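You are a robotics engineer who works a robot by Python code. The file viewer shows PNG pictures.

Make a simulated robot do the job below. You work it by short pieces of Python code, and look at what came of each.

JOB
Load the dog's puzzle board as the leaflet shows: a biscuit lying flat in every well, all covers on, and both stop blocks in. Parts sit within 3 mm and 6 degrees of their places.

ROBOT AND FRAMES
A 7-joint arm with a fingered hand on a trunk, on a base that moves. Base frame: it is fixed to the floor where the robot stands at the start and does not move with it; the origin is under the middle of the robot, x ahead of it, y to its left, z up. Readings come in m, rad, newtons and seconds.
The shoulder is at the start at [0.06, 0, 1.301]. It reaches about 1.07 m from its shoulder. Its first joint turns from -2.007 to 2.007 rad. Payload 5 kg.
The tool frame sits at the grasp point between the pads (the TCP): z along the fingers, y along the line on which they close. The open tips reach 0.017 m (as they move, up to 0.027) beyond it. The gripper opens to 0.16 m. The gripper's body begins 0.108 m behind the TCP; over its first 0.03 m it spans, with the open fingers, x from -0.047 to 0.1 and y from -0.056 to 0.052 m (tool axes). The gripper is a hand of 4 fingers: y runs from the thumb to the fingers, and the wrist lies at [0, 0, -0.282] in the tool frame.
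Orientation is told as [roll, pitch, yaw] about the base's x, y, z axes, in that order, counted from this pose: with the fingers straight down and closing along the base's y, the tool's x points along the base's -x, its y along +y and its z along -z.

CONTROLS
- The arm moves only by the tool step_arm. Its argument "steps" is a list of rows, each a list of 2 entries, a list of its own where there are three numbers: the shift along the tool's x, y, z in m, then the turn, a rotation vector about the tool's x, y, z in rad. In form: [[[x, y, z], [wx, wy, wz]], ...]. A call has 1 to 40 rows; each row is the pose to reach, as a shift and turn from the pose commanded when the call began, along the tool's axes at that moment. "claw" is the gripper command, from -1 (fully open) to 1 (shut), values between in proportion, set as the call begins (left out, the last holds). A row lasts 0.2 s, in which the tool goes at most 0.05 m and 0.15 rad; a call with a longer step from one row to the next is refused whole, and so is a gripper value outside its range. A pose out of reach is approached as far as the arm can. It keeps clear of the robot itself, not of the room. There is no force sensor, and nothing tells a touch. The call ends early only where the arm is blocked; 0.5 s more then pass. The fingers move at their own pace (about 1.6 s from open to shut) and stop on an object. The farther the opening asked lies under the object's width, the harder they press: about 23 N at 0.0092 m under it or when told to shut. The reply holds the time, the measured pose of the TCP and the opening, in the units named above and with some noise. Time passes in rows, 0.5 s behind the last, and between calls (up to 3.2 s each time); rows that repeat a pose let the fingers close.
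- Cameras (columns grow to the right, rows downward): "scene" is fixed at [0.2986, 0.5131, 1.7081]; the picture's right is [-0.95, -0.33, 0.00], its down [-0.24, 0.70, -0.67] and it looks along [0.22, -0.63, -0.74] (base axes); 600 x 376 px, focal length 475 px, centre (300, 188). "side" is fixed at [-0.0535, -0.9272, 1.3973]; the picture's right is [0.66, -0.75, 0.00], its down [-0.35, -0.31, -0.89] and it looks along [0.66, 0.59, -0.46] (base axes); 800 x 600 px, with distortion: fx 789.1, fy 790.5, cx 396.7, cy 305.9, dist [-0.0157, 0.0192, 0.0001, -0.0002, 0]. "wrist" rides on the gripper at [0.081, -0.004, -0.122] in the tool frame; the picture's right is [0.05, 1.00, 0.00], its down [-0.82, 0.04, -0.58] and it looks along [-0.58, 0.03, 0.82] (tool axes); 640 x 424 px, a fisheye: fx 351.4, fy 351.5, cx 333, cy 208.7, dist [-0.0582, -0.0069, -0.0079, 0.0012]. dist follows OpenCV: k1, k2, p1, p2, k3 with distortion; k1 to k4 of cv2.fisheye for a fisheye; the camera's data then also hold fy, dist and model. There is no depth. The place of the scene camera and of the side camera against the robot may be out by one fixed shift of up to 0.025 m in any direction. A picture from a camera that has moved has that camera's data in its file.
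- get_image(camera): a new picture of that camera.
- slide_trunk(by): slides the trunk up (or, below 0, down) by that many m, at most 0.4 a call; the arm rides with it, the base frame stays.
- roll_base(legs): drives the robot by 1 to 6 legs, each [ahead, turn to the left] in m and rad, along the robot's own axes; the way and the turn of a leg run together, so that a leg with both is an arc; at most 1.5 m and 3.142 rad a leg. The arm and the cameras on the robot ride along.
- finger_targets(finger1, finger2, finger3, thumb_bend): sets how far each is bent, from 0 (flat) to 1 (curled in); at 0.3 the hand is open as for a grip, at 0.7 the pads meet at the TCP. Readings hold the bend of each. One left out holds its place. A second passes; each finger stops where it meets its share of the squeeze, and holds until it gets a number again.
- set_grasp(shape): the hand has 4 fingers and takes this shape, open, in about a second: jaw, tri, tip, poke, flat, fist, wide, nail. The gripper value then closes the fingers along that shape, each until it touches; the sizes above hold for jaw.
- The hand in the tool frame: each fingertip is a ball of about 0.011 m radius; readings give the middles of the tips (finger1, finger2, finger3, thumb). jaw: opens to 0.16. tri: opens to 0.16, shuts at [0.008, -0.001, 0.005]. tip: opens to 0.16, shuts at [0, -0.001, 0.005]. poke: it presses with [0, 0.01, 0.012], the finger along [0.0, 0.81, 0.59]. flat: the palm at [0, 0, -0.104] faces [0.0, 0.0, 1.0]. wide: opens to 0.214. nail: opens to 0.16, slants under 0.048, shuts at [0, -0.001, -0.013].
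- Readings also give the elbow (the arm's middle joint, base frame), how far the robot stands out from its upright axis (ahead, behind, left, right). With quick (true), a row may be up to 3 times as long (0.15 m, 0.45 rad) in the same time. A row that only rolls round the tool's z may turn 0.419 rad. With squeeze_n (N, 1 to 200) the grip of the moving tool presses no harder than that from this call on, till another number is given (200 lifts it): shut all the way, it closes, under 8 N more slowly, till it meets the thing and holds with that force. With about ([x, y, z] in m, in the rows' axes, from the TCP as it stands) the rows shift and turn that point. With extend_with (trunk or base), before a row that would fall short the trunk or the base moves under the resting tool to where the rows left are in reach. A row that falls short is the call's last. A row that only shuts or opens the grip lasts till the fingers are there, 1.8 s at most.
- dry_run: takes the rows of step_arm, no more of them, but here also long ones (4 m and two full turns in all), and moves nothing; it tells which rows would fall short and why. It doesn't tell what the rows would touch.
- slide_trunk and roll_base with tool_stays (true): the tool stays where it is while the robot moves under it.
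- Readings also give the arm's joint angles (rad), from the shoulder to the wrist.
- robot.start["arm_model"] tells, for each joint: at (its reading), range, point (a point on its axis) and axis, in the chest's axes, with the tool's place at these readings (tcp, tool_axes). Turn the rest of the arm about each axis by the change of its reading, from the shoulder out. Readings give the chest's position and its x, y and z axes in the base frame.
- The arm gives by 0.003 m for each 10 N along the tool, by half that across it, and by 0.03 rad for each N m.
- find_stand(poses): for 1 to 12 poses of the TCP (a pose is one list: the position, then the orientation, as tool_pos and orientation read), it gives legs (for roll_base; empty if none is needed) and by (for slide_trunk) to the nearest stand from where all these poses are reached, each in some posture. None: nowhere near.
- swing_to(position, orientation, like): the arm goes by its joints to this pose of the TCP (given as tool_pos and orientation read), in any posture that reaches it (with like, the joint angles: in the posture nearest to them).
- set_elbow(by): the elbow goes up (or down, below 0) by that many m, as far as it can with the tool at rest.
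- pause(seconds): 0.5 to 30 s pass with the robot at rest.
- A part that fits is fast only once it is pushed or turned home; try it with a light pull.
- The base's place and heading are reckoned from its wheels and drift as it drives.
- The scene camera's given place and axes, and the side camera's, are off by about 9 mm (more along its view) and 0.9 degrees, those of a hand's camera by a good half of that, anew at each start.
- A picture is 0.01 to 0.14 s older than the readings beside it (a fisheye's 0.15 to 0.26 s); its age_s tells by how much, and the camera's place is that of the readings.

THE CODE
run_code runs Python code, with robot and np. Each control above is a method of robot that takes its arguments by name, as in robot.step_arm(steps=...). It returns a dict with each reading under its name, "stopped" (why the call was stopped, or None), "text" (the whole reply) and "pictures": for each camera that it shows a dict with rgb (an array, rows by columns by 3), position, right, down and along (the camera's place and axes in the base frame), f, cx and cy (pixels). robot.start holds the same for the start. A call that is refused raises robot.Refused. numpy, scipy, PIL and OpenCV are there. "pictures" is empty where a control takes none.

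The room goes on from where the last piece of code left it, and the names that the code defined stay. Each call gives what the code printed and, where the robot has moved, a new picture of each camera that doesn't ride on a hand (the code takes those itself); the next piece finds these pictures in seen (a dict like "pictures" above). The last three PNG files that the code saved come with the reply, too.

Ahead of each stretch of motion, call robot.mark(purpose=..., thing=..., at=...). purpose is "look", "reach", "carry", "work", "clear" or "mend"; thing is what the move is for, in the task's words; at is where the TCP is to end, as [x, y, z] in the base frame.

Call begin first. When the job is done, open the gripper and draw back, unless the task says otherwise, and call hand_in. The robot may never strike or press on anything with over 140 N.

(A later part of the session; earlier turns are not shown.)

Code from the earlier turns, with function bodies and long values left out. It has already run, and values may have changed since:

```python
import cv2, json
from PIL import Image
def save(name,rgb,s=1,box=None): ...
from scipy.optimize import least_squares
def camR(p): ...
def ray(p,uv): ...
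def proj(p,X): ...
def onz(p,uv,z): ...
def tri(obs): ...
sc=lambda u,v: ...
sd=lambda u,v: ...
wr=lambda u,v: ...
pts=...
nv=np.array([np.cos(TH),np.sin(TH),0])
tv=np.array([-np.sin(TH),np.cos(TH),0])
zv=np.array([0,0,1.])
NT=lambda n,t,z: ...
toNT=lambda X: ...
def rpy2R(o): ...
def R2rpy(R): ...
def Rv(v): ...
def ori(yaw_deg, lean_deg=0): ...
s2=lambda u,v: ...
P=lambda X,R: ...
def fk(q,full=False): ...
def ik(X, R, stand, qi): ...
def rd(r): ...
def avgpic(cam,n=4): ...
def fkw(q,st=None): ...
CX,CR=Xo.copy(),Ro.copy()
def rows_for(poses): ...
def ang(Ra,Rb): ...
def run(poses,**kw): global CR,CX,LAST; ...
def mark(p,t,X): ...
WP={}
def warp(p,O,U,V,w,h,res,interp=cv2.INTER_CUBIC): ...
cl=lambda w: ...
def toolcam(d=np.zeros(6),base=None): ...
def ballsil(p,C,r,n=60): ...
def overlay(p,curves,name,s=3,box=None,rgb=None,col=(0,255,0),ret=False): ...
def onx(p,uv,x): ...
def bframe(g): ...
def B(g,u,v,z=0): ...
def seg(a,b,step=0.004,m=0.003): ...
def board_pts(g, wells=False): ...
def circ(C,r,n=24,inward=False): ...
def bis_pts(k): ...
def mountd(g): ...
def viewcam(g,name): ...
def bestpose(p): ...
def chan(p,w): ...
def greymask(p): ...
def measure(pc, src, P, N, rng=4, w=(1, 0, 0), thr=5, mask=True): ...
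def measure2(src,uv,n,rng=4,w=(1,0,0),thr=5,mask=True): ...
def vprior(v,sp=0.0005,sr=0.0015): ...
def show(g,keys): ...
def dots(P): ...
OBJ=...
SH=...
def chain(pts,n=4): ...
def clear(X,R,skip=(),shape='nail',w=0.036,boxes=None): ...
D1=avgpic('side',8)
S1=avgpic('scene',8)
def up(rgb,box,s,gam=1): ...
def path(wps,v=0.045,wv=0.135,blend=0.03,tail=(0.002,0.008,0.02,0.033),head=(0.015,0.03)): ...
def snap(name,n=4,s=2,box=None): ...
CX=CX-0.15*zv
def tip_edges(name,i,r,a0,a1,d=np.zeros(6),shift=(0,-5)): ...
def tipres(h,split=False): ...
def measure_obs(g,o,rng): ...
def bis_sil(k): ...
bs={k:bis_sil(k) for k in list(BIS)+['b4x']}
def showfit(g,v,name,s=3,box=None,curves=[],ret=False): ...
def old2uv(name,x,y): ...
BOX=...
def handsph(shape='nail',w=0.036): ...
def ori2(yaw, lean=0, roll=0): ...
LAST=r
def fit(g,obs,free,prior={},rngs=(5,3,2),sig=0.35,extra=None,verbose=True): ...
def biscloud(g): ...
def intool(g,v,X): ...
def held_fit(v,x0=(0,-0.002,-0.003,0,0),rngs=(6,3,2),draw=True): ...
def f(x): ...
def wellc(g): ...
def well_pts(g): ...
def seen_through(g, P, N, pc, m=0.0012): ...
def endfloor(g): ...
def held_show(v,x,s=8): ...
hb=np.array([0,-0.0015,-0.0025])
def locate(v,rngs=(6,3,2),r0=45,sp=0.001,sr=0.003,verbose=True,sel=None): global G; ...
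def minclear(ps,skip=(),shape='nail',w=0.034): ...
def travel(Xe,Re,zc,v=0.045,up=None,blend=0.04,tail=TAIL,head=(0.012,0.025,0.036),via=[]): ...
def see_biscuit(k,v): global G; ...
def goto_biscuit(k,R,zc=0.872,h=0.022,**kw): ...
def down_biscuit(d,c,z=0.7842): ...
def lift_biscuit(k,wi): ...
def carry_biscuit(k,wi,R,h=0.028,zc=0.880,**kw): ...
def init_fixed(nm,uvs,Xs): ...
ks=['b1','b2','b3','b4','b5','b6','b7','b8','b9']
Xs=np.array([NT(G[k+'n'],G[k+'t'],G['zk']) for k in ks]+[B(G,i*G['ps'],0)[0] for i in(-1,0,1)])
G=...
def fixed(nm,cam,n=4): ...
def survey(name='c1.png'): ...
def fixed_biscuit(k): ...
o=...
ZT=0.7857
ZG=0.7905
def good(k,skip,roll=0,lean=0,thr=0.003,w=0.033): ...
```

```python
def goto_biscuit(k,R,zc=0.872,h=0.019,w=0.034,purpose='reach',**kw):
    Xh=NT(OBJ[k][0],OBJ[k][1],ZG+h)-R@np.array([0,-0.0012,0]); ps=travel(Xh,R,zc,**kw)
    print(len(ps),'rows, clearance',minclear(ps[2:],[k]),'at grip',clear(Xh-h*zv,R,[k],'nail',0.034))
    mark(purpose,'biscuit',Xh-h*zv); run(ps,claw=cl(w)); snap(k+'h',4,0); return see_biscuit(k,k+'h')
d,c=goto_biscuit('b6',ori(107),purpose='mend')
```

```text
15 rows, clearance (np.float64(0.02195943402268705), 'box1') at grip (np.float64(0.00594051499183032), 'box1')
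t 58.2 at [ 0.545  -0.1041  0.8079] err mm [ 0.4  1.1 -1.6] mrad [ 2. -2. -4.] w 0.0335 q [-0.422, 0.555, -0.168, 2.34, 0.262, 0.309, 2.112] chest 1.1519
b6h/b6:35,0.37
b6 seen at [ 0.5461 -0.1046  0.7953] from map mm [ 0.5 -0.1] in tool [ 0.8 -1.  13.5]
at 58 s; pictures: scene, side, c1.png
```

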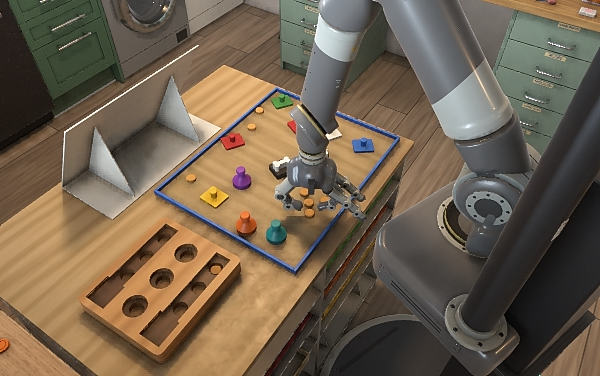

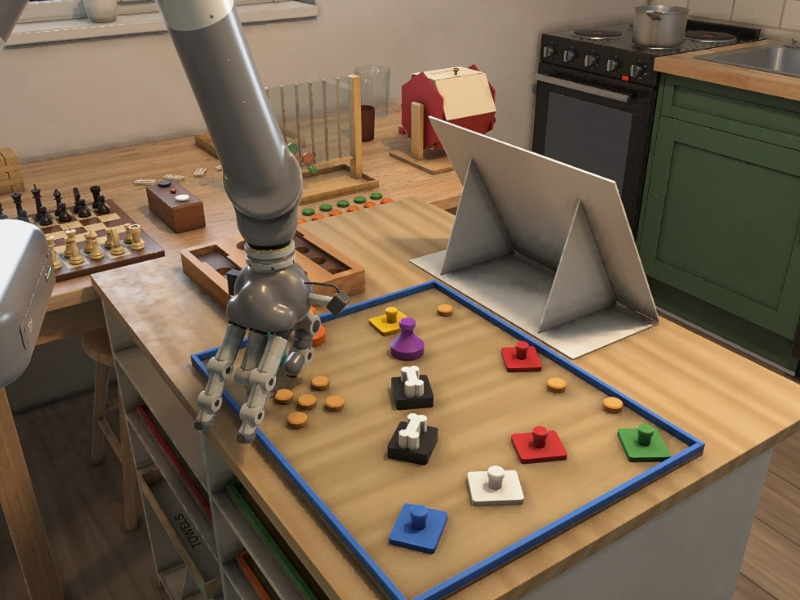

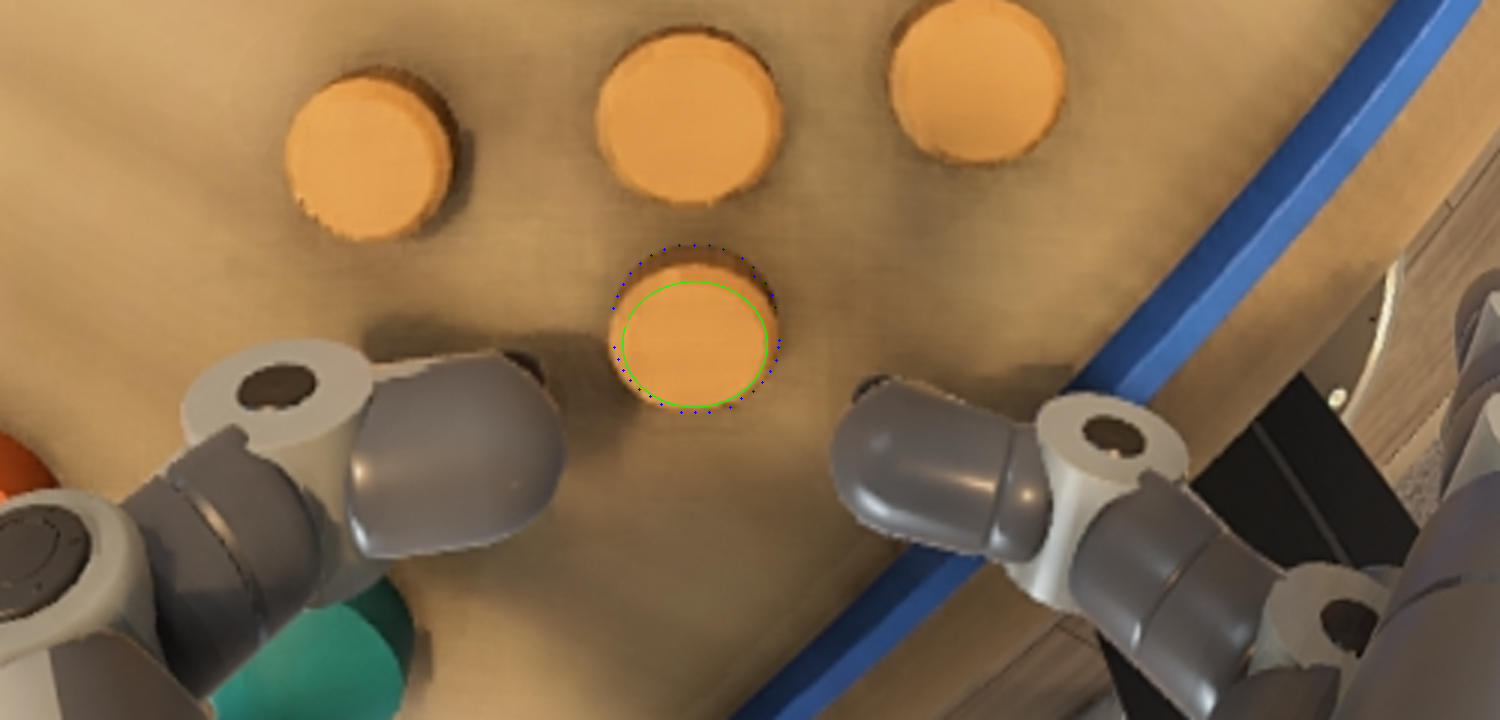

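```python
def down_biscuit(d,c,below=0.0055):
    dd=d-c['Rt']@np.array([0,-0.0012,0]); dd[2]=d[2]-below; Xg=CX+dd
    run(path([(Xg,CR)],v=0.011,tail=(0.002,0.006),head=(0.007,)))
down_biscuit(d,c); snap('d1',3,0)
run([(CX,CR)]*2,claw=cl(0.012),squeeze_n=5); print(LAST['fingertips']); snap('d2',3,0)
ok=lift_biscuit('b6',1); snap('d3',3,0)
Image.fromarray(np.vstack([up(WP[k]['rgb'],(230,150,430,240),6) for k in('d1','d2','d3')])).save('c1.png')
```

```text
t 59.3 at [ 0.5457 -0.1052  0.7904] err mm [ 0.9  0.7 -0.1] mrad [ 2. -2. -4.] w 0.0335 q [-0.389, 0.607, -0.136, 2.33, 0.295, 0.257, 2.101] chest 1.1519
t 60.8 at [ 0.5454 -0.1055  0.7909] err mm [0.6 0.4 0.4] mrad [ 2. -2. -4.] w 0.0162 q [-0.389, 0.606, -0.136, 2.332, 0.293, 0.258, 2.101] chest 1.1519
[[0.0299, 0.109, -0.0035], [-0.0001, 0.0161, -0.0126], [-0.0296, 0.1095, -0.0027], [0.0002, -0.0256, -0.0132]]
t 62.0 at [ 0.5448 -0.1053  0.8208] err mm [-0.   0.6  1.3] mrad [ 2. -3. -4.] w 0.0159 q [-0.44, 0.525, -0.19, 2.346, 0.253, 0.339, 2.103] chest 1.1519
[[0.03, 0.101, 0.0021], [-0.0001, 0.0161, -0.0126], [-0.0298, 0.1012, 0.0023], [0.0002, -0.0256, -0.0132]]
at 62 s; pictures: scene, side, c1.png
```

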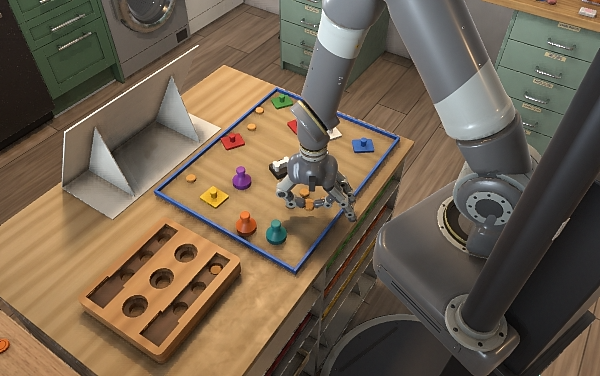

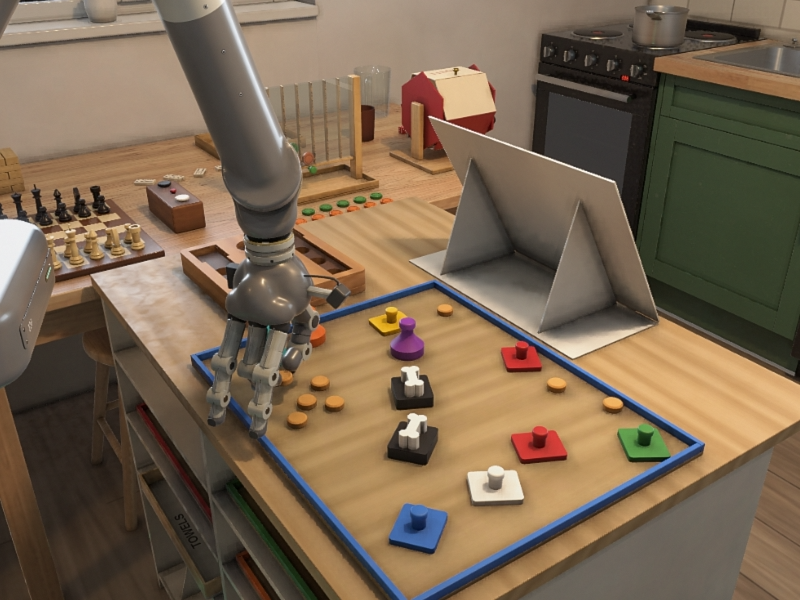

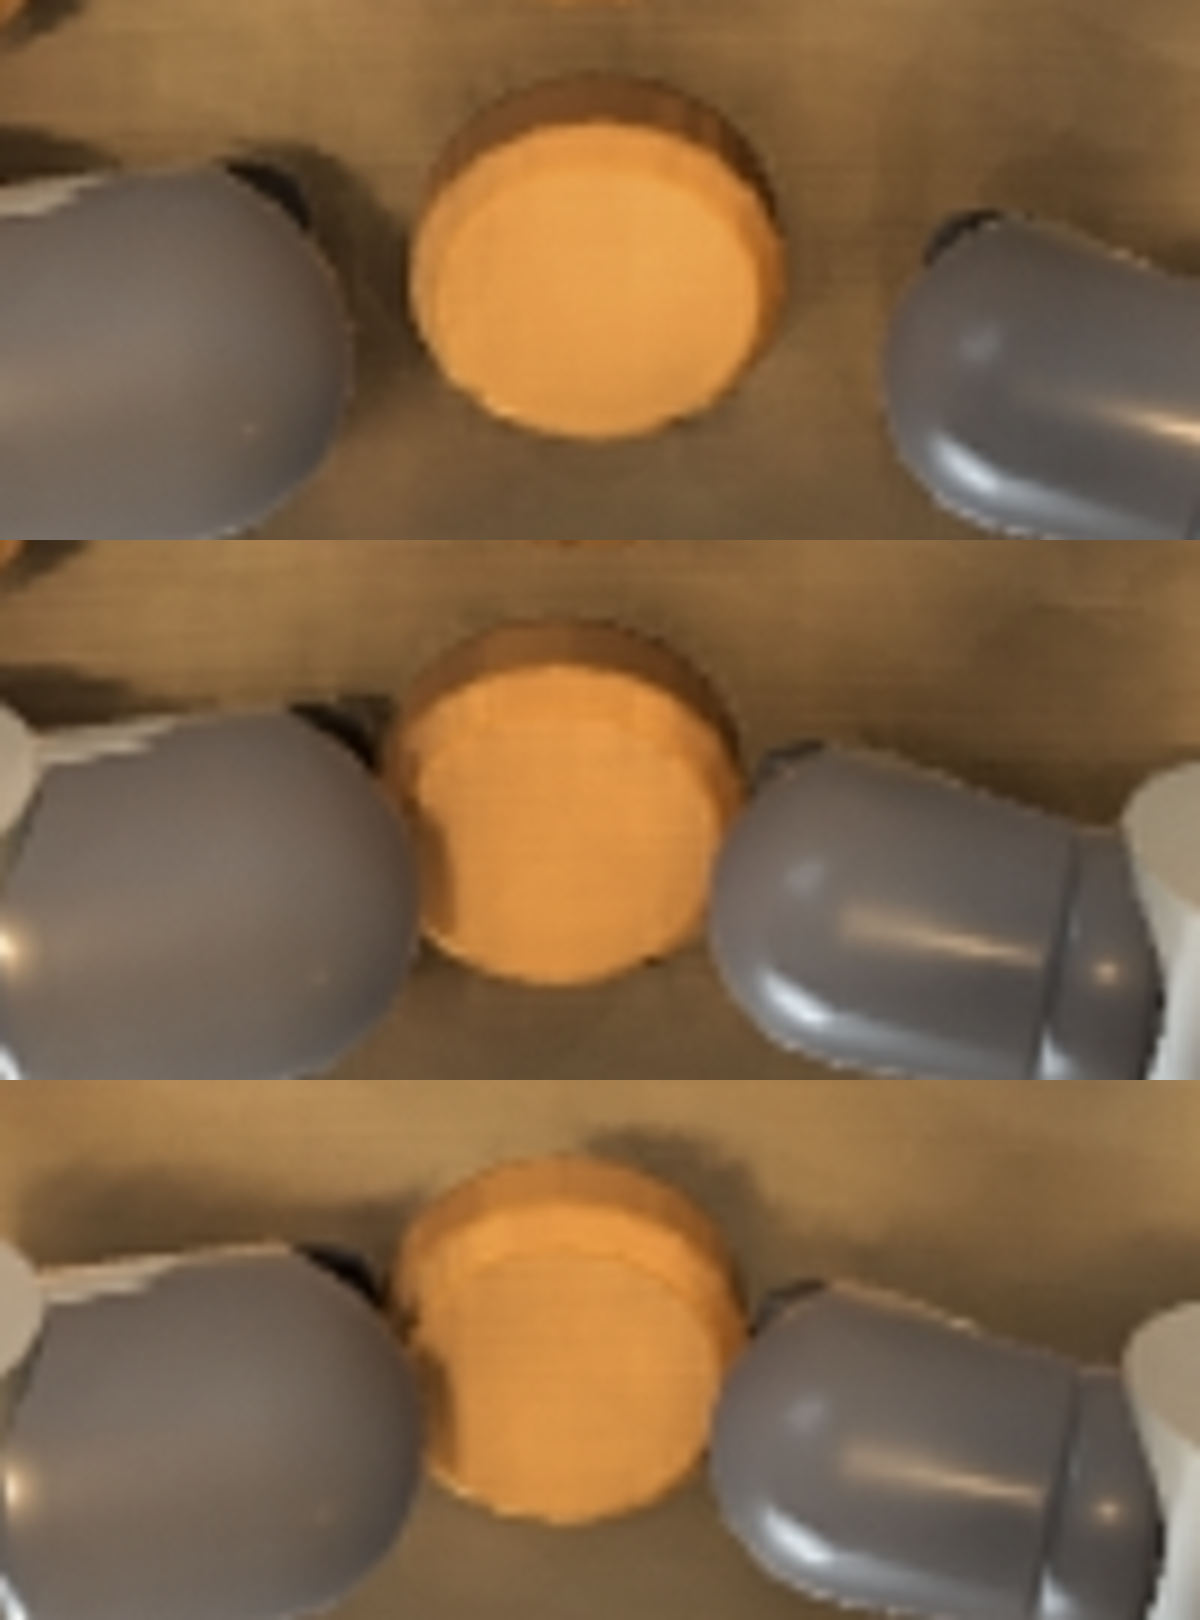

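```python
def held_fit(v,x0=(0,-0.003,0.0,0,0),rngs=(7,3,2),w=(1,-.6,-1)):
    pc=toolcam(mountd(G),WP[v]); src=WP[v]; x0=np.array(x0,float); x=x0.copy(); cl_=biscloud(G)*[1,1,-1]-[0,0,G['hk']/2]
    def cloud(x): return x[:3]+cl_@Rv([x[3],x[4],0]).T
    th=np.radians(np.r_[np.linspace(-160,-20,24),np.linspace(40,140,14)]); nn=np.c_[np.cos(th),np.sin(th)]; pb=G['pbk']*1000 if w==(1,-.6,-1) else 0
    for rng in rngs:
        uv=proj(pc,cloud(x)); idx=np.argmax(uv@nn.T,0); q,n,ok=measure2(src,uv[idx],nn,rng,w,3,False)
        f=lambda x:np.r_[(((proj(pc,cloud(x)[idx])-q)*n).sum(1)+pb)[ok]/1.0,(x[3:]-x0[3:])/0.06,(x[2]-x0[2])/0.0003]
        x=least_squares(f,x,x_scale=[1e-3]*3+[.05]*2,loss='soft_l1').x
    print('held',(x[:3]*1000).round(1),np.degrees(x[3:]).round(0),ok.sum()); return x
xh=held_fit('d3'); hb=xh[:3]
carry_biscuit('b6',1,ori(107)); c=locate('b6w'); xh2=held_fit('b6w',xh,w=(1,0,0))
Image.fromarray(np.vstack([held_show('d3',xh,6),held_show('b6w',xh2,6)])).save('c1.png')
```

```text
held [-0.3 -4.   0.1] [-2. -0.] 36
16 rows (np.float64(0.028725800447444706), 'box4')
t 65.6 at [0.6231 0.212  0.8491] err mm [ 0.  -0.3  0.2] mrad [ 2. -2. -4.] w 0.0158 q [-1.133, 0.686, -0.262, 1.862, 0.093, 0.731, 2.749] chest 1.1504
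[[0.03, 0.101, 0.0021], [-0.0001, 0.0161, -0.0126], [-0.0298, 0.1012, 0.0023], [0.0002, -0.0256, -0.0132]]
b6w/board:250,0.19
b6w_0=-0.1(0.1) b6w_1=-0.9(0.1) b6w_2=-0.1(0.1) b6w_3=-2.2(1.1) b6w_4=1.4(1.1) b6w_5=0.2(0.5)
held [ 0.1 -4.2 -0.1] [-1. -5.] 34
at 66 s; pictures: scene, side, c1.png
```

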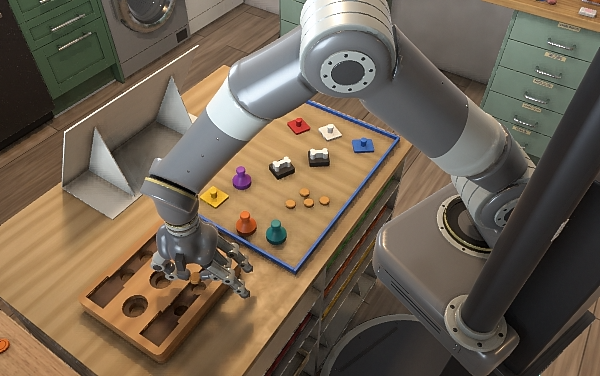

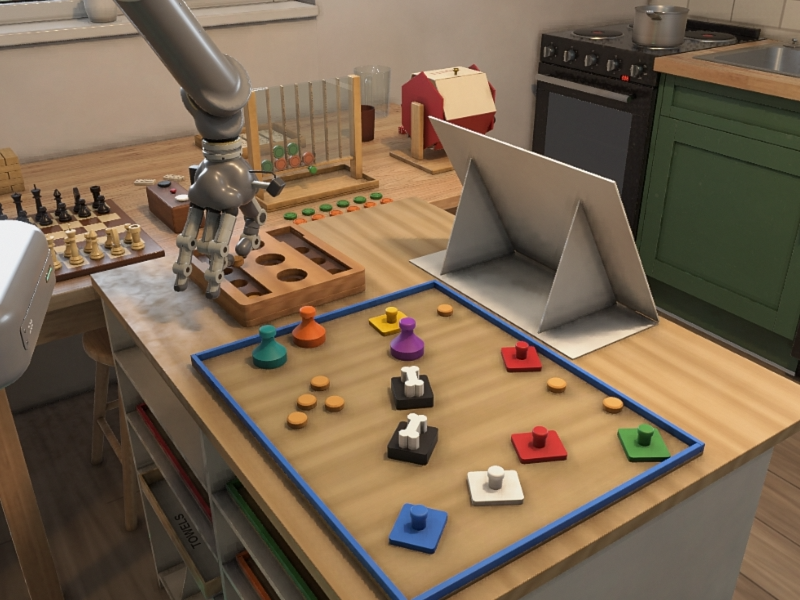

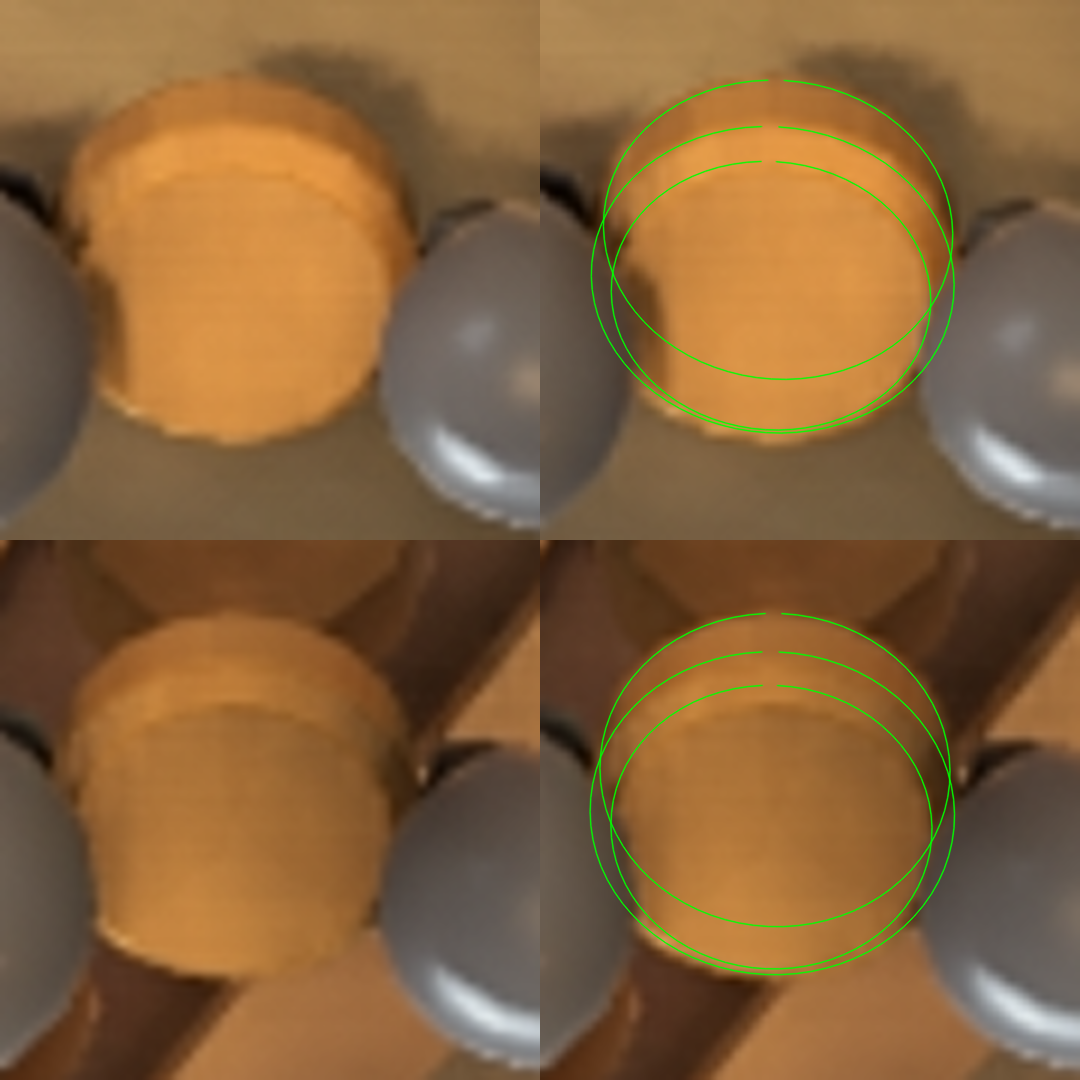

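```python
def drop_biscuit(k,wi,h=0.003,tol=0.0013):
    c=viewcam(G,k+'w'); Wc=B(G,*wellc(G)[wi],0)[0]
    d=Wc-(c['Xt']+c['Rt']@hb); d[2]=G['zb']+h-c['Xt'][2]
    run(path([(CX+d,CR)],v=0.012,tail=(0.0004,0.002,0.006),head=(0.007,))); snap(k+'x',4,0)
    c=locate(k+'x',verbose=False); e=c['Xt']+c['Rt']@hb-Wc; print('off well',(toNT(e)*1000).round(1),'w',LAST['gripper_width'])
    if np.hypot(*e[:2])>0.004 or LAST['gripper_width']<0.0135: showfit(G,k+'x','c1.png',4,(130,30,530,280),dots(well_pts(G)[0])); return
    if np.hypot(*e[:2])>tol: run([(CX-e*[1,1,0],CR)])
    mark('clear','biscuit',CX+0.05*zv)
    run([(CX+0.0002*zv,CR),(CX+0.0006*zv,CR)],claw=cl(0.034)); print(LAST['fingertips']); p=snap(k+'y',4,0); save('c1.png',p['rgb'],3,(130,30,530,280))
hb=np.array([-0.0001,-0.0041,0.0]); drop_biscuit('b6',1)
```

```text
t 66.6 at [0.6243 0.2149 0.825 ] err mm [1.7 1.7 0.7] mrad [ 2. -2. -4.] w 0.0158 q [-1.124, 0.733, -0.248, 1.854, 0.122, 0.686, 2.751] chest 1.1504
off well [0.2 1.2 4.5] w 0.0158
t 68.2 at [0.6229 0.2126 0.8262] err mm [ 0.3 -0.6  1.3] mrad [ 2. -2. -4.] w 0.0336 q [-1.124, 0.73, -0.248, 1.857, 0.122, 0.684, 2.749] chest 1.1504
[[0.0306, 0.1238, -0.0143], [0.0001, 0.0283, -0.0106], [-0.0303, 0.1234, -0.0144], [-0.0003, -0.0301, -0.0143]]
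at 68 s; pictures: scene, side, c1.png
```

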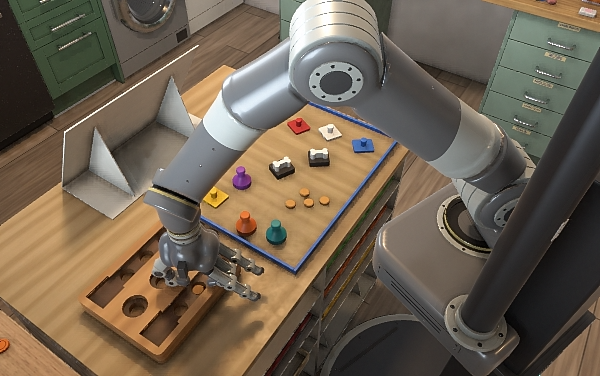

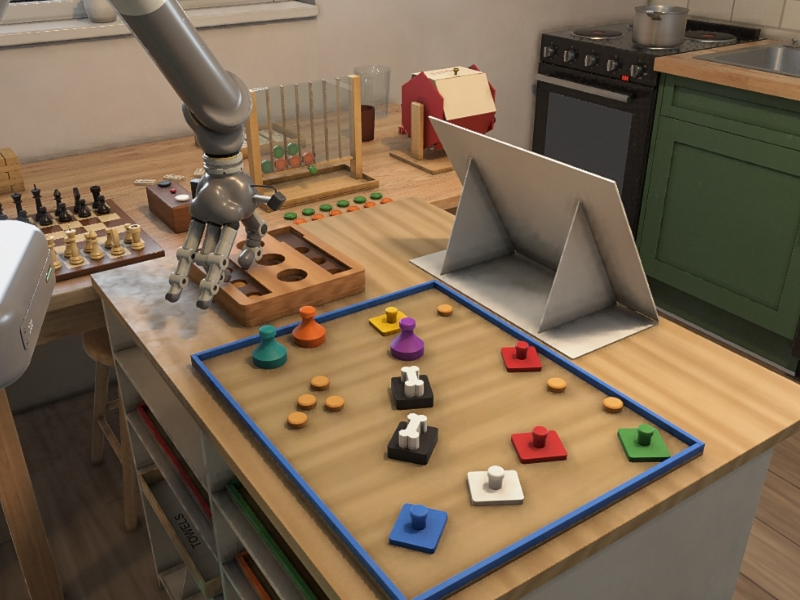

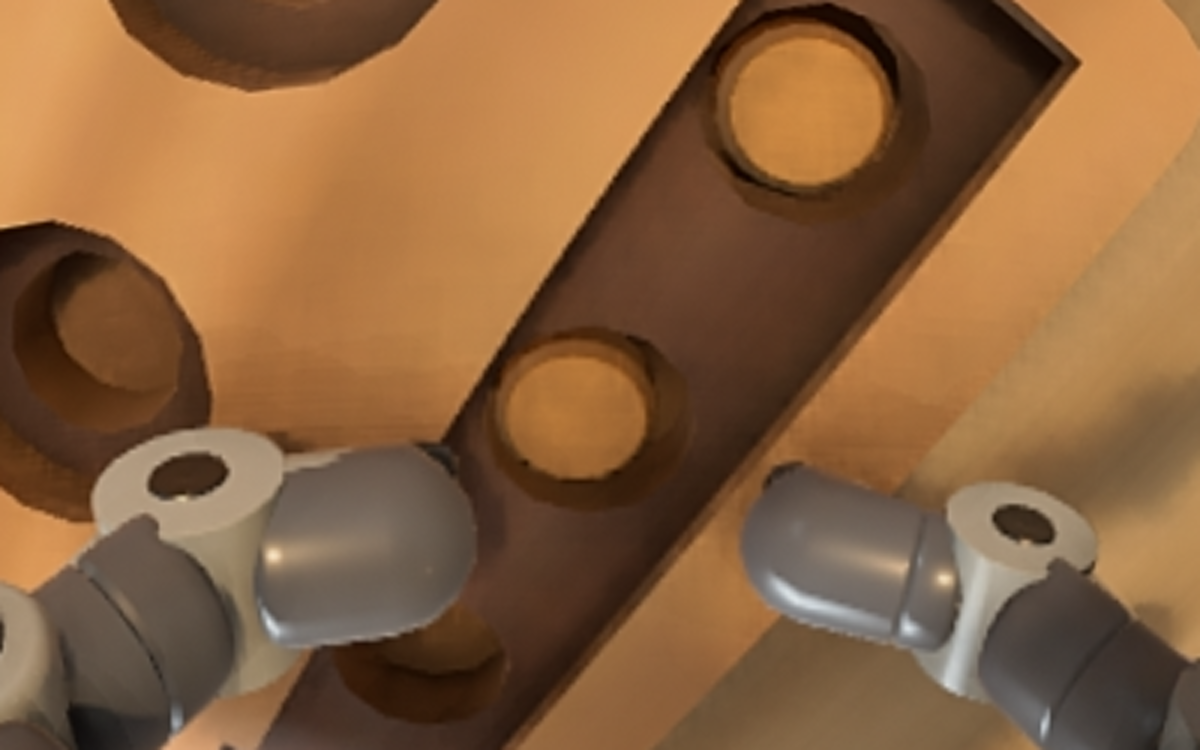

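```python
def grab_biscuit(k,d,c,below=0.0055):
    global hb,xh
    down_biscuit(d,c,below)
    run([(CX,CR)]*2,claw=cl(0.012),squeeze_n=5); print(LAST['fingertips']); snap(k+'g',3,0)
    xh=held_fit(k+'g'); hb=xh[:3]; return 0.014<LAST['gripper_width']<0.0185
def carry_biscuit(k,wi,R,h=0.026,zc=0.880,**kw):
    global hb
    Xh=B(G,*wellc(G)[wi],h)[0]-R@hb*[1,1,0]; ps=travel(Xh,R,zc,v=0.042,head=(0.005,0.01,0.018,0.028),**kw); print(len(ps),'rows',minclear(ps[2:],[k],'nail',0.02))
    mark('carry','biscuit',Xh-(h-0.003)*zv); run(ps); print(LAST['fingertips']); snap(k+'w',4,0); OBJ.pop(k,None)
    locate(k+'w'); x2=held_fit(k+'w',xh,w=(1,0,0)); Image.fromarray(np.vstack([held_show(k+'g',xh,5),held_show(k+'w',x2,5)])).save('c2.png')
    good_=LAST['gripper_width']>0.014 and np.abs(x2[:2]-xh[:2]).max()<0.0012
    hb=(x2[:3]+xh[:3])/2; return good_
def do_biscuit(k,Rp,wi,Rw,h=0.003,**kw):
    d,c=goto_biscuit(k,Rp,**kw)
    if np.hypot(*d[:2])>0.005: print('not where expected'); return
    if not grab_biscuit(k,d,c): print('odd grip'); return
    if not carry_biscuit(k,wi,Rw,h=max(0.026,h+0.018)): print('shifted'); return
    drop_biscuit(k,wi,h)
do_biscuit('b7',ori(167),6,ori(167))
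```

```text
17 rows, clearance (np.float64(0.018149923330293038), 'blk2') at grip (np.float64(0.008242088524674465), 'b9')
t 71.9 at [ 0.535  -0.1647  0.8094] err mm [-0.7 -2.1 -0.1] mrad [0. 1. 1.] w 0.0339 q [-0.148, 0.545, -0.045, 2.339, 0.017, 0.298, 1.131] chest 1.1504
b7h/b7:33,0.21
b7 seen at [ 0.5366 -0.1615  0.796 ] from map mm [ 0.9 -0.1] in tool [ 1.1 -1.8 13.3]
t 73.0 at [ 0.5368 -0.1625  0.7907] err mm [ 0.1 -0.5 -0. ] mrad [0. 1. 1.] w 0.0339 q [-0.145, 0.599, -0.037, 2.325, 0.037, 0.251, 1.14] chest 1.1504
t 74.7 at [ 0.5369 -0.1633  0.7917] err mm [ 0.2 -1.3  1. ] mrad [-5.  1.  2.] w 0.0177 q [-0.155, 0.597, -0.045, 2.327, 0.033, 0.253, 1.145] chest 1.1505
[[0.0297, 0.1101, -0.0029], [-0.0003, 0.0192, -0.0114], [-0.03, 0.1097, -0.0028], [-0.0003, -0.0225, -0.014]]
held [-1.3 -2.   0.1] [-4. -2.] 27
19 rows (np.float64(0.014723055955055367), 'orange')
t 78.8 at [0.7039 0.1648 0.8466] err mm [-0.4 -0.1 -0.3] mrad [-1.  0.  1.] w 0.0172 q [-0.801, 0.761, -0.03, 1.682, -0.18, 0.81, 1.731] chest 1.1515
[[0.0298, 0.1005, 0.0022], [-0.0002, 0.0185, -0.0117], [-0.03, 0.105, 0.0002], [-0.0003, -0.0225, -0.014]]
b7w/board:246,0.32
b7w_0=-0.1(0.1) b7w_1=0.2(0.1) b7w_2=0.7(0.2) b7w_3=-1.1(1.3) b7w_4=-1.1(1.2) b7w_5=1.7(0.7)
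held [-0.2 -1.6  0.1] [-2. -0.] 25
t 80.2 at [0.7036 0.1644 0.8253] err mm [-0.6 -0.4  1.9] mrad [-1.  0.  1.] w 0.0172 q [-0.799, 0.801, -0.028, 1.681, -0.166, 0.766, 1.742] chest 1.1515
off well [-0.3 -0.3  3.4] w 0.0172
t 81.8 at [0.7037 0.1644 0.8254] err mm [-0.5 -0.3  1.4] mrad [-1.  0.  1.] w 0.0335 q [-0.799, 0.801, -0.028, 1.681, -0.166, 0.766, 1.742] chest 1.1515
[[0.0297, 0.1254, -0.016], [0.0005, 0.0268, -0.0123], [-0.0298, 0.1231, -0.0131], [0.0002, -0.03, -0.0145]]
at 82 s; pictures: scene, side, c2.png, c1.png
```

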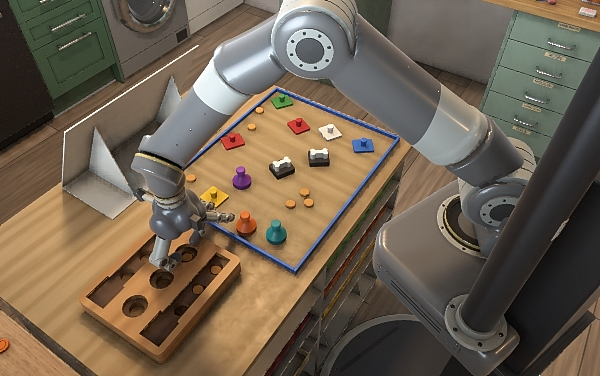

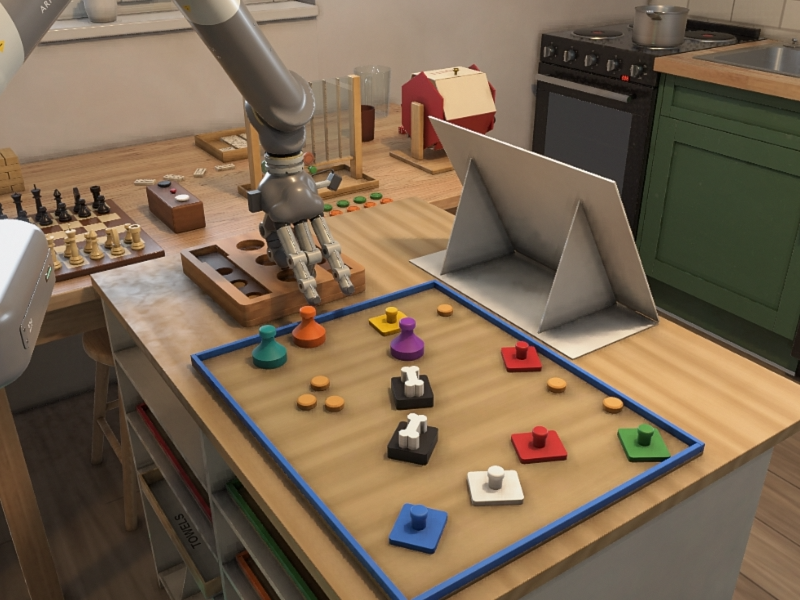

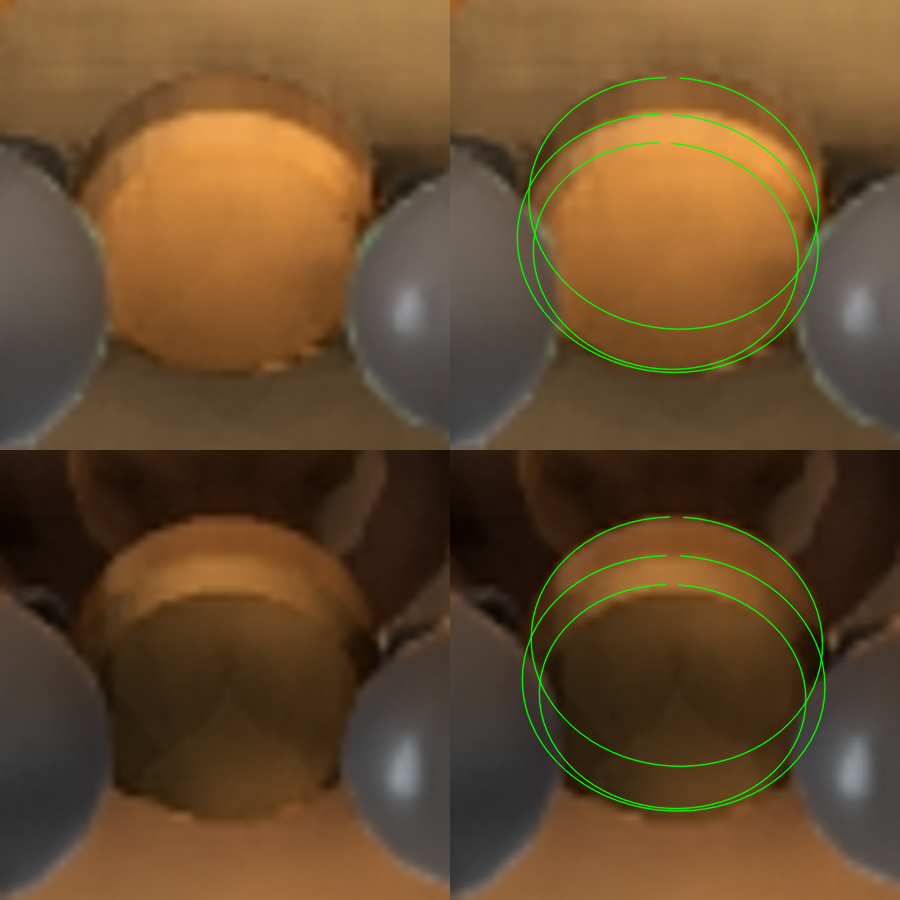

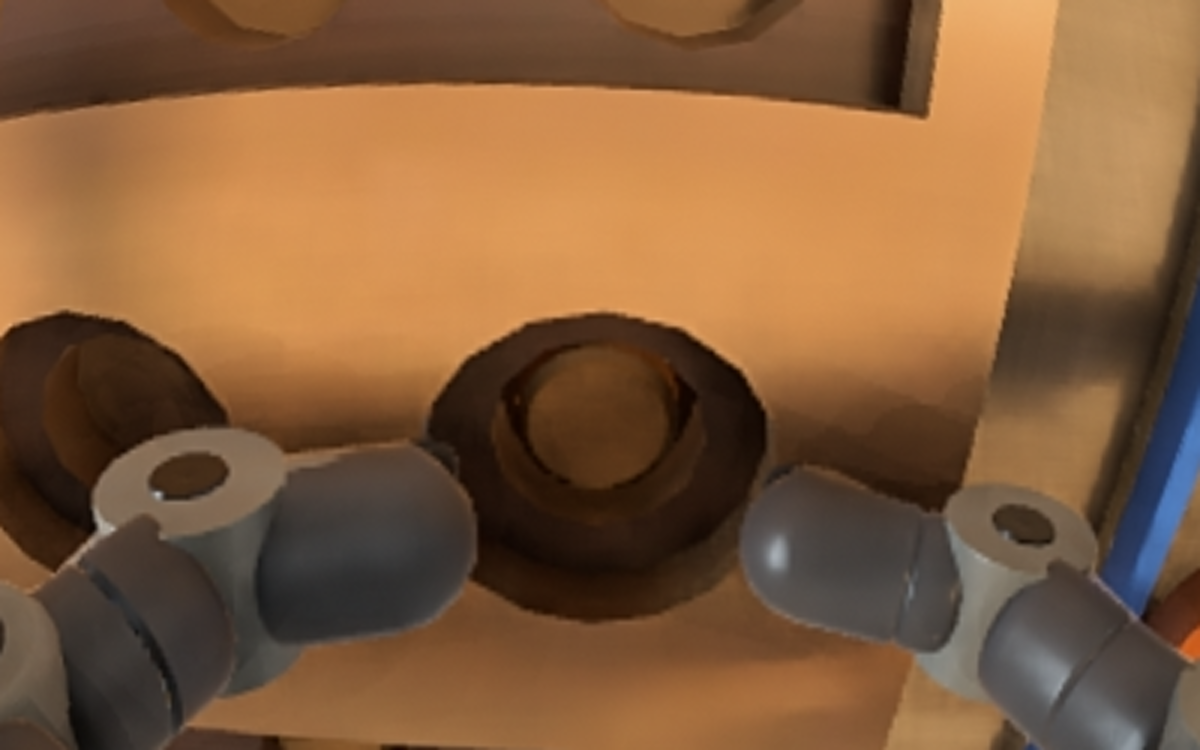

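```python
_hs=handsph
def handsph(shape='nail',w=0.036):
    S=_hs(shape.rstrip('H'),w)
    if shape.endswith('H'):
        S=np.vstack([S[24:]]+[chain([(x,0.1005,0.002,0.0115),(x,0.092,-0.024,0.0125),(x,0.075,-0.057,0.0145),(x,0.05,-0.11,0.018)]) for x in(-.03,.03)])
    return S
def grab_biscuit(k,d,c,below=0.0055):
    global hb,xh
    down_biscuit(d,c,below)
    run([(CX,CR)],claw=cl(0.012),squeeze_n=5); print(LAST['fingertips']); snap(k+'g',3,0)
    xh=held_fit(k+'g'); hb=xh[:3]; return 0.014<LAST['gripper_width']<0.0195
def carry_biscuit(k,wi,R,h=0.026,zc=0.880,**kw):
    global hb
    Xh=B(G,*wellc(G)[wi],h)[0]-R@hb*[1,1,0]
    while True:
        ps=travel(Xh,R,zc,v=0.042,head=(0.005,0.01,0.018,0.028),**kw); m=minclear(ps[3:],[k],'nailH',0.02)
        if m[0]>0.012 or zc>0.91: break
        zc+=0.008
    print(len(ps),'rows',zc,m,'at drop',clear(Xh-(h-0.003)*zv,R,[k],'nailH',0.02,BOX[:4]+BOX[5:]))
    mark('carry','biscuit',Xh-(h-0.003)*zv); run(ps); print(LAST['fingertips']); snap(k+'w',4,0); OBJ.pop(k,None)
    locate(k+'w'); x2=held_fit(k+'w',xh,w=(1,0,0)); Image.fromarray(np.vstack([held_show(k+'g',xh,5),held_show(k+'w',x2,5)])).save('c2.png')
    good_=LAST['gripper_width']>0.014 and np.abs(x2[:2]-xh[:2]).max()<0.0016
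    hb=(2*x2[:3]+xh[:3])/3; return good_
a=avgpic('side',4)['rgb'][295:375,245:335]; b=D1['rgb'][295:375,245:335]
print(cv2.phaseCorrelate(a[...,0].astype(np.float32),b[...,0].astype(np.float32)))
print(good('b9',[]))
do_biscuit('b9',ori(156),3,ori(166))
```

```text
((0.003381774262543047, 0.013030861493589896), 0.8596856804688772)
75-84[81:5] 150-159[156:9] 267-267[267:4]
16 rows, clearance (np.float64(0.01817905294551447), 'blk2') at grip (np.float64(0.008856125478490712), 'b4')
t 85.2 at [ 0.5652 -0.1329  0.8092] err mm [ 0.1  1.  -0.3] mrad [-1. -1.  2.] w 0.034 q [-0.246, 0.574, -0.054, 2.269, 0.014, 0.346, 1.393] chest 1.1514
b9h/b9:35,0.35
b9 seen at [ 0.5658 -0.1327  0.7951] from map mm [0.4 0. ] in tool [ 0.  -1.1 14.1]
t 86.2 at [ 0.565  -0.134   0.7898] err mm [-0.2  0.1 -0.1] mrad [-1.  1.  2.] w 0.034 q [-0.237, 0.627, -0.045, 2.26, 0.035, 0.297, 1.398] chest 1.1514
t 87.7 at [ 0.565  -0.1342  0.7903] err mm [-0.3 -0.1  0.4] mrad [-1. -1.  2.] w 0.0184 q [-0.239, 0.625, -0.047, 2.26, 0.035, 0.297, 1.4] chest 1.1514
[[0.0306, 0.1152, -0.0068], [0.0001, 0.0181, -0.0117], [-0.03, 0.1145, -0.0059], [0.0005, -0.0229, -0.0136]]
held [-1.3 -1.1  0. ] [ 9. -1.] 30
19 rows 0.88 (np.float64(0.026725800447444704), 'box4') at drop (np.float64(0.010725800447444724), 'box2')
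t 91.8 at [0.78   0.1589 0.8457] err mm [-0.2  0.5 -1.2] mrad [ 0.  2. -3.] w 0.018 q [-0.752, 0.899, -0.047, 1.401, -0.211, 0.983, 1.635] chest 1.1516
[[0.0295, 0.1005, 0.0023], [0.0001, 0.0181, -0.0117], [-0.0298, 0.1001, 0.0022], [0.0005, -0.0229, -0.0136]]
b9w/board:228,0.24
b9w_0=1.6(0.1) b9w_1=0.4(0.1) b9w_2=1.0(0.3) b9w_3=-0.9(1.6) b9w_4=0.2(1.1) b9w_5=0.9(1.0)
held [ 0.  -1.7  0. ] [ 5. -0.] 23
t 93.0 at [0.7783 0.1575 0.8232] err mm [ 0.3  0.6 -0.2] mrad [ 0.  2. -3.] w 0.018 q [-0.749, 0.934, -0.045, 1.408, -0.195, 0.934, 1.646] chest 1.1516
off well [-1.  -1.2  2.6] w 0.018
t 93.5 at [0.779  0.1582 0.8232] err mm [-0.1  0.1 -0.2] mrad [ 0.  2. -3.] w 0.018 q [-0.752, 0.935, -0.045, 1.405, -0.195, 0.935, 1.648] chest 1.1516
t 95.2 at [0.7797 0.1589 0.8243] err mm [0.7 0.7 0.3] mrad [ 0.  0. -3.] w 0.0345 q [-0.752, 0.934, -0.047, 1.403, -0.195, 0.937, 1.648] chest 1.1516
[[0.0299, 0.1207, -0.0107], [0.0001, 0.0269, -0.0116], [-0.0304, 0.1223, -0.0121], [-0.0008, -0.0307, -0.0139]]
at 95 s; pictures: scene, side, c2.png, c1.png
```

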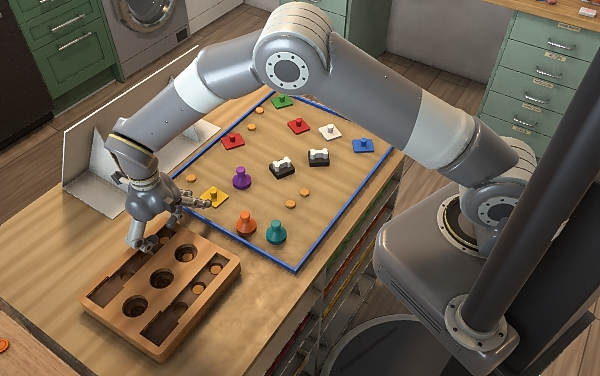

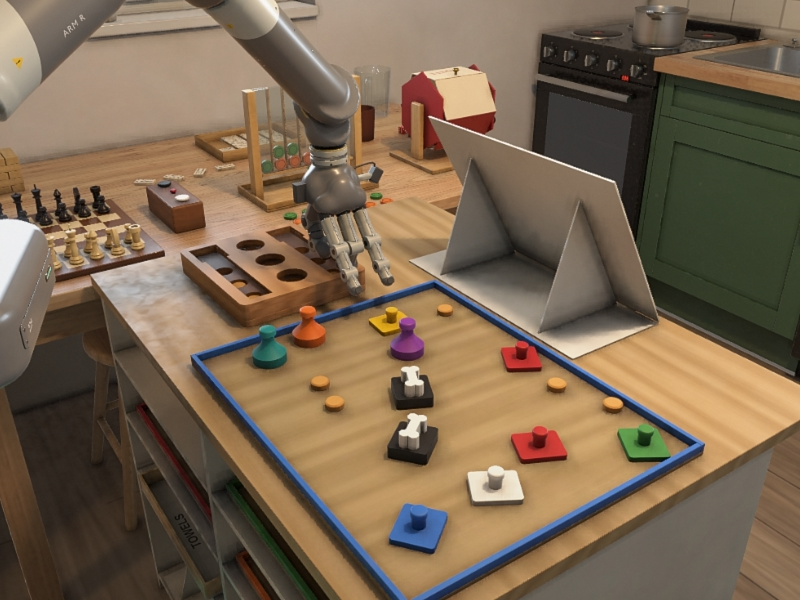

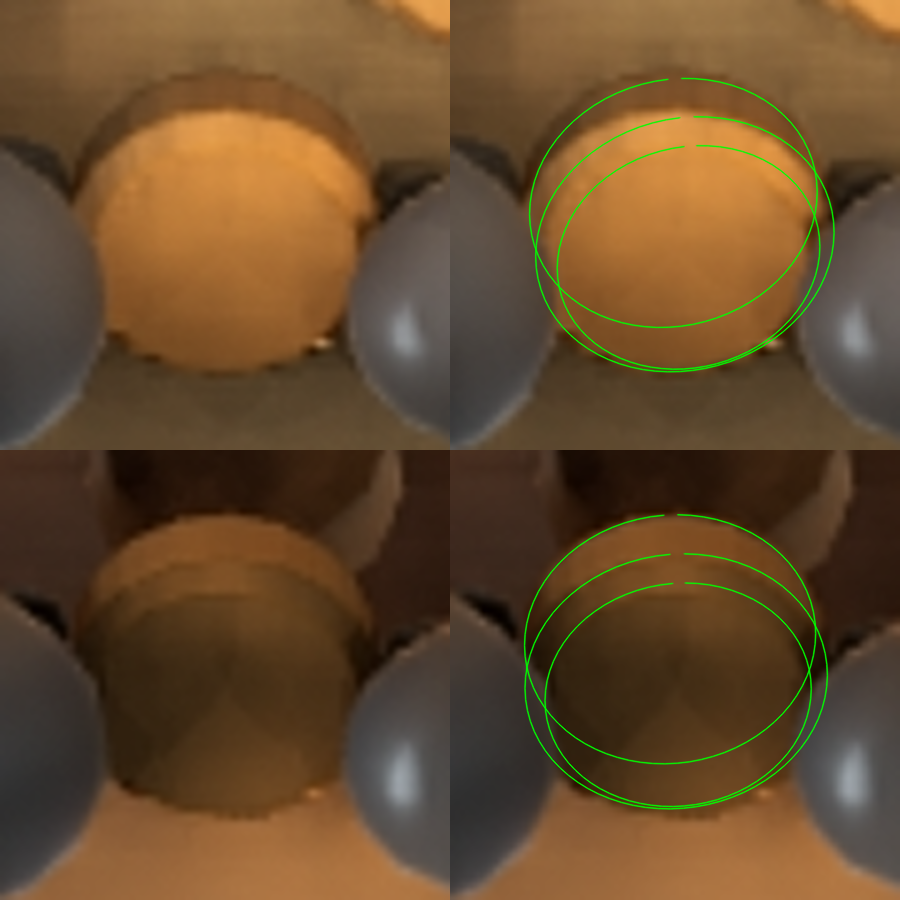

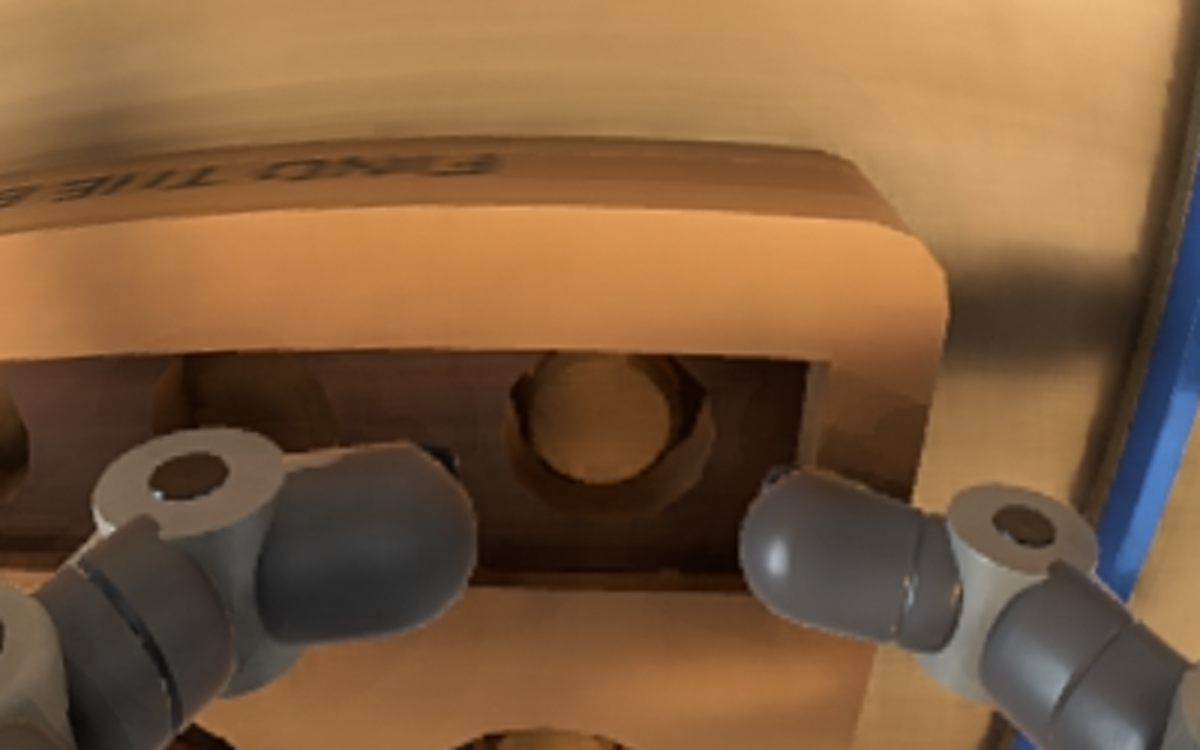

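```python
print(good('b4',[]))
do_biscuit('b4',ori(132),2,ori(110))
```

```text
129-138[132:7] 258-258[258:4] 285-291[288:9]
16 rows, clearance (np.float64(0.019020699422129937), 'box1') at grip (np.float64(0.006069289851593725), 'b5')
t 98.8 at [ 0.6014 -0.1049  0.8106] err mm [0.6 0.  1.1] mrad [ 0.  3. -3.] w 0.0345 q [-0.396, 0.611, -0.131, 2.173, 0.098, 0.431, 1.787] chest 1.1508
b4h/b4:35,0.39
b4 seen at [ 0.6015 -0.104   0.7958] from map mm [-0.1 -0.1] in tool [-0.1 -0.9 14.5]
t 99.9 at [ 0.602  -0.1048  0.7907] err mm [1.5 0.4 1.2] mrad [-1.  4. -3.] w 0.0345 q [-0.384, 0.661, -0.117, 2.162, 0.122, 0.382, 1.787] chest 1.1508
t 101.6 at [ 0.601  -0.1046  0.7897] err mm [0.4 0.5 0.2] mrad [-1.  4. -3.] w 0.0169 q [-0.384, 0.661, -0.119, 2.164, 0.122, 0.382, 1.789] chest 1.1508
[[0.0298, 0.112, -0.0054], [-0.0001, 0.0183, -0.0127], [-0.0296, 0.1136, -0.0053], [-0.0003, -0.0224, -0.0135]]
held [-1.7 -1.6  0. ] [-1. 18.] 32
19 rows 0.88 (np.float64(0.019287330570487864), 'teal') at drop (np.float64(0.12052450981080991), 'box2')
t 105.7 at [0.6264 0.2705 0.8478] err mm [1.4 0.3 0.9] mrad [-2.  2.  4.] w 0.0169 q [-1.23, 0.756, -0.29, 1.738, 0.101, 0.806, 2.74] chest 1.1525
[[0.0299, 0.1068, -0.0013], [-0.0001, 0.0183, -0.0127], [-0.0298, 0.1021, 0.0012], [-0.0003, -0.0224, -0.0135]]
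b4w/board:188,0.19
b4w_0=0.5(0.1) b4w_1=-0.3(0.1) b4w_2=-0.3(0.1) b4w_3=-0.3(1.6) b4w_4=0.0(1.3) b4w_5=3.1(0.8)
held [ 0.6 -2.6 -0.1] [ 2. -4.] 35
shifted
at 106 s; pictures: scene, side, c1.png, c2.png
```

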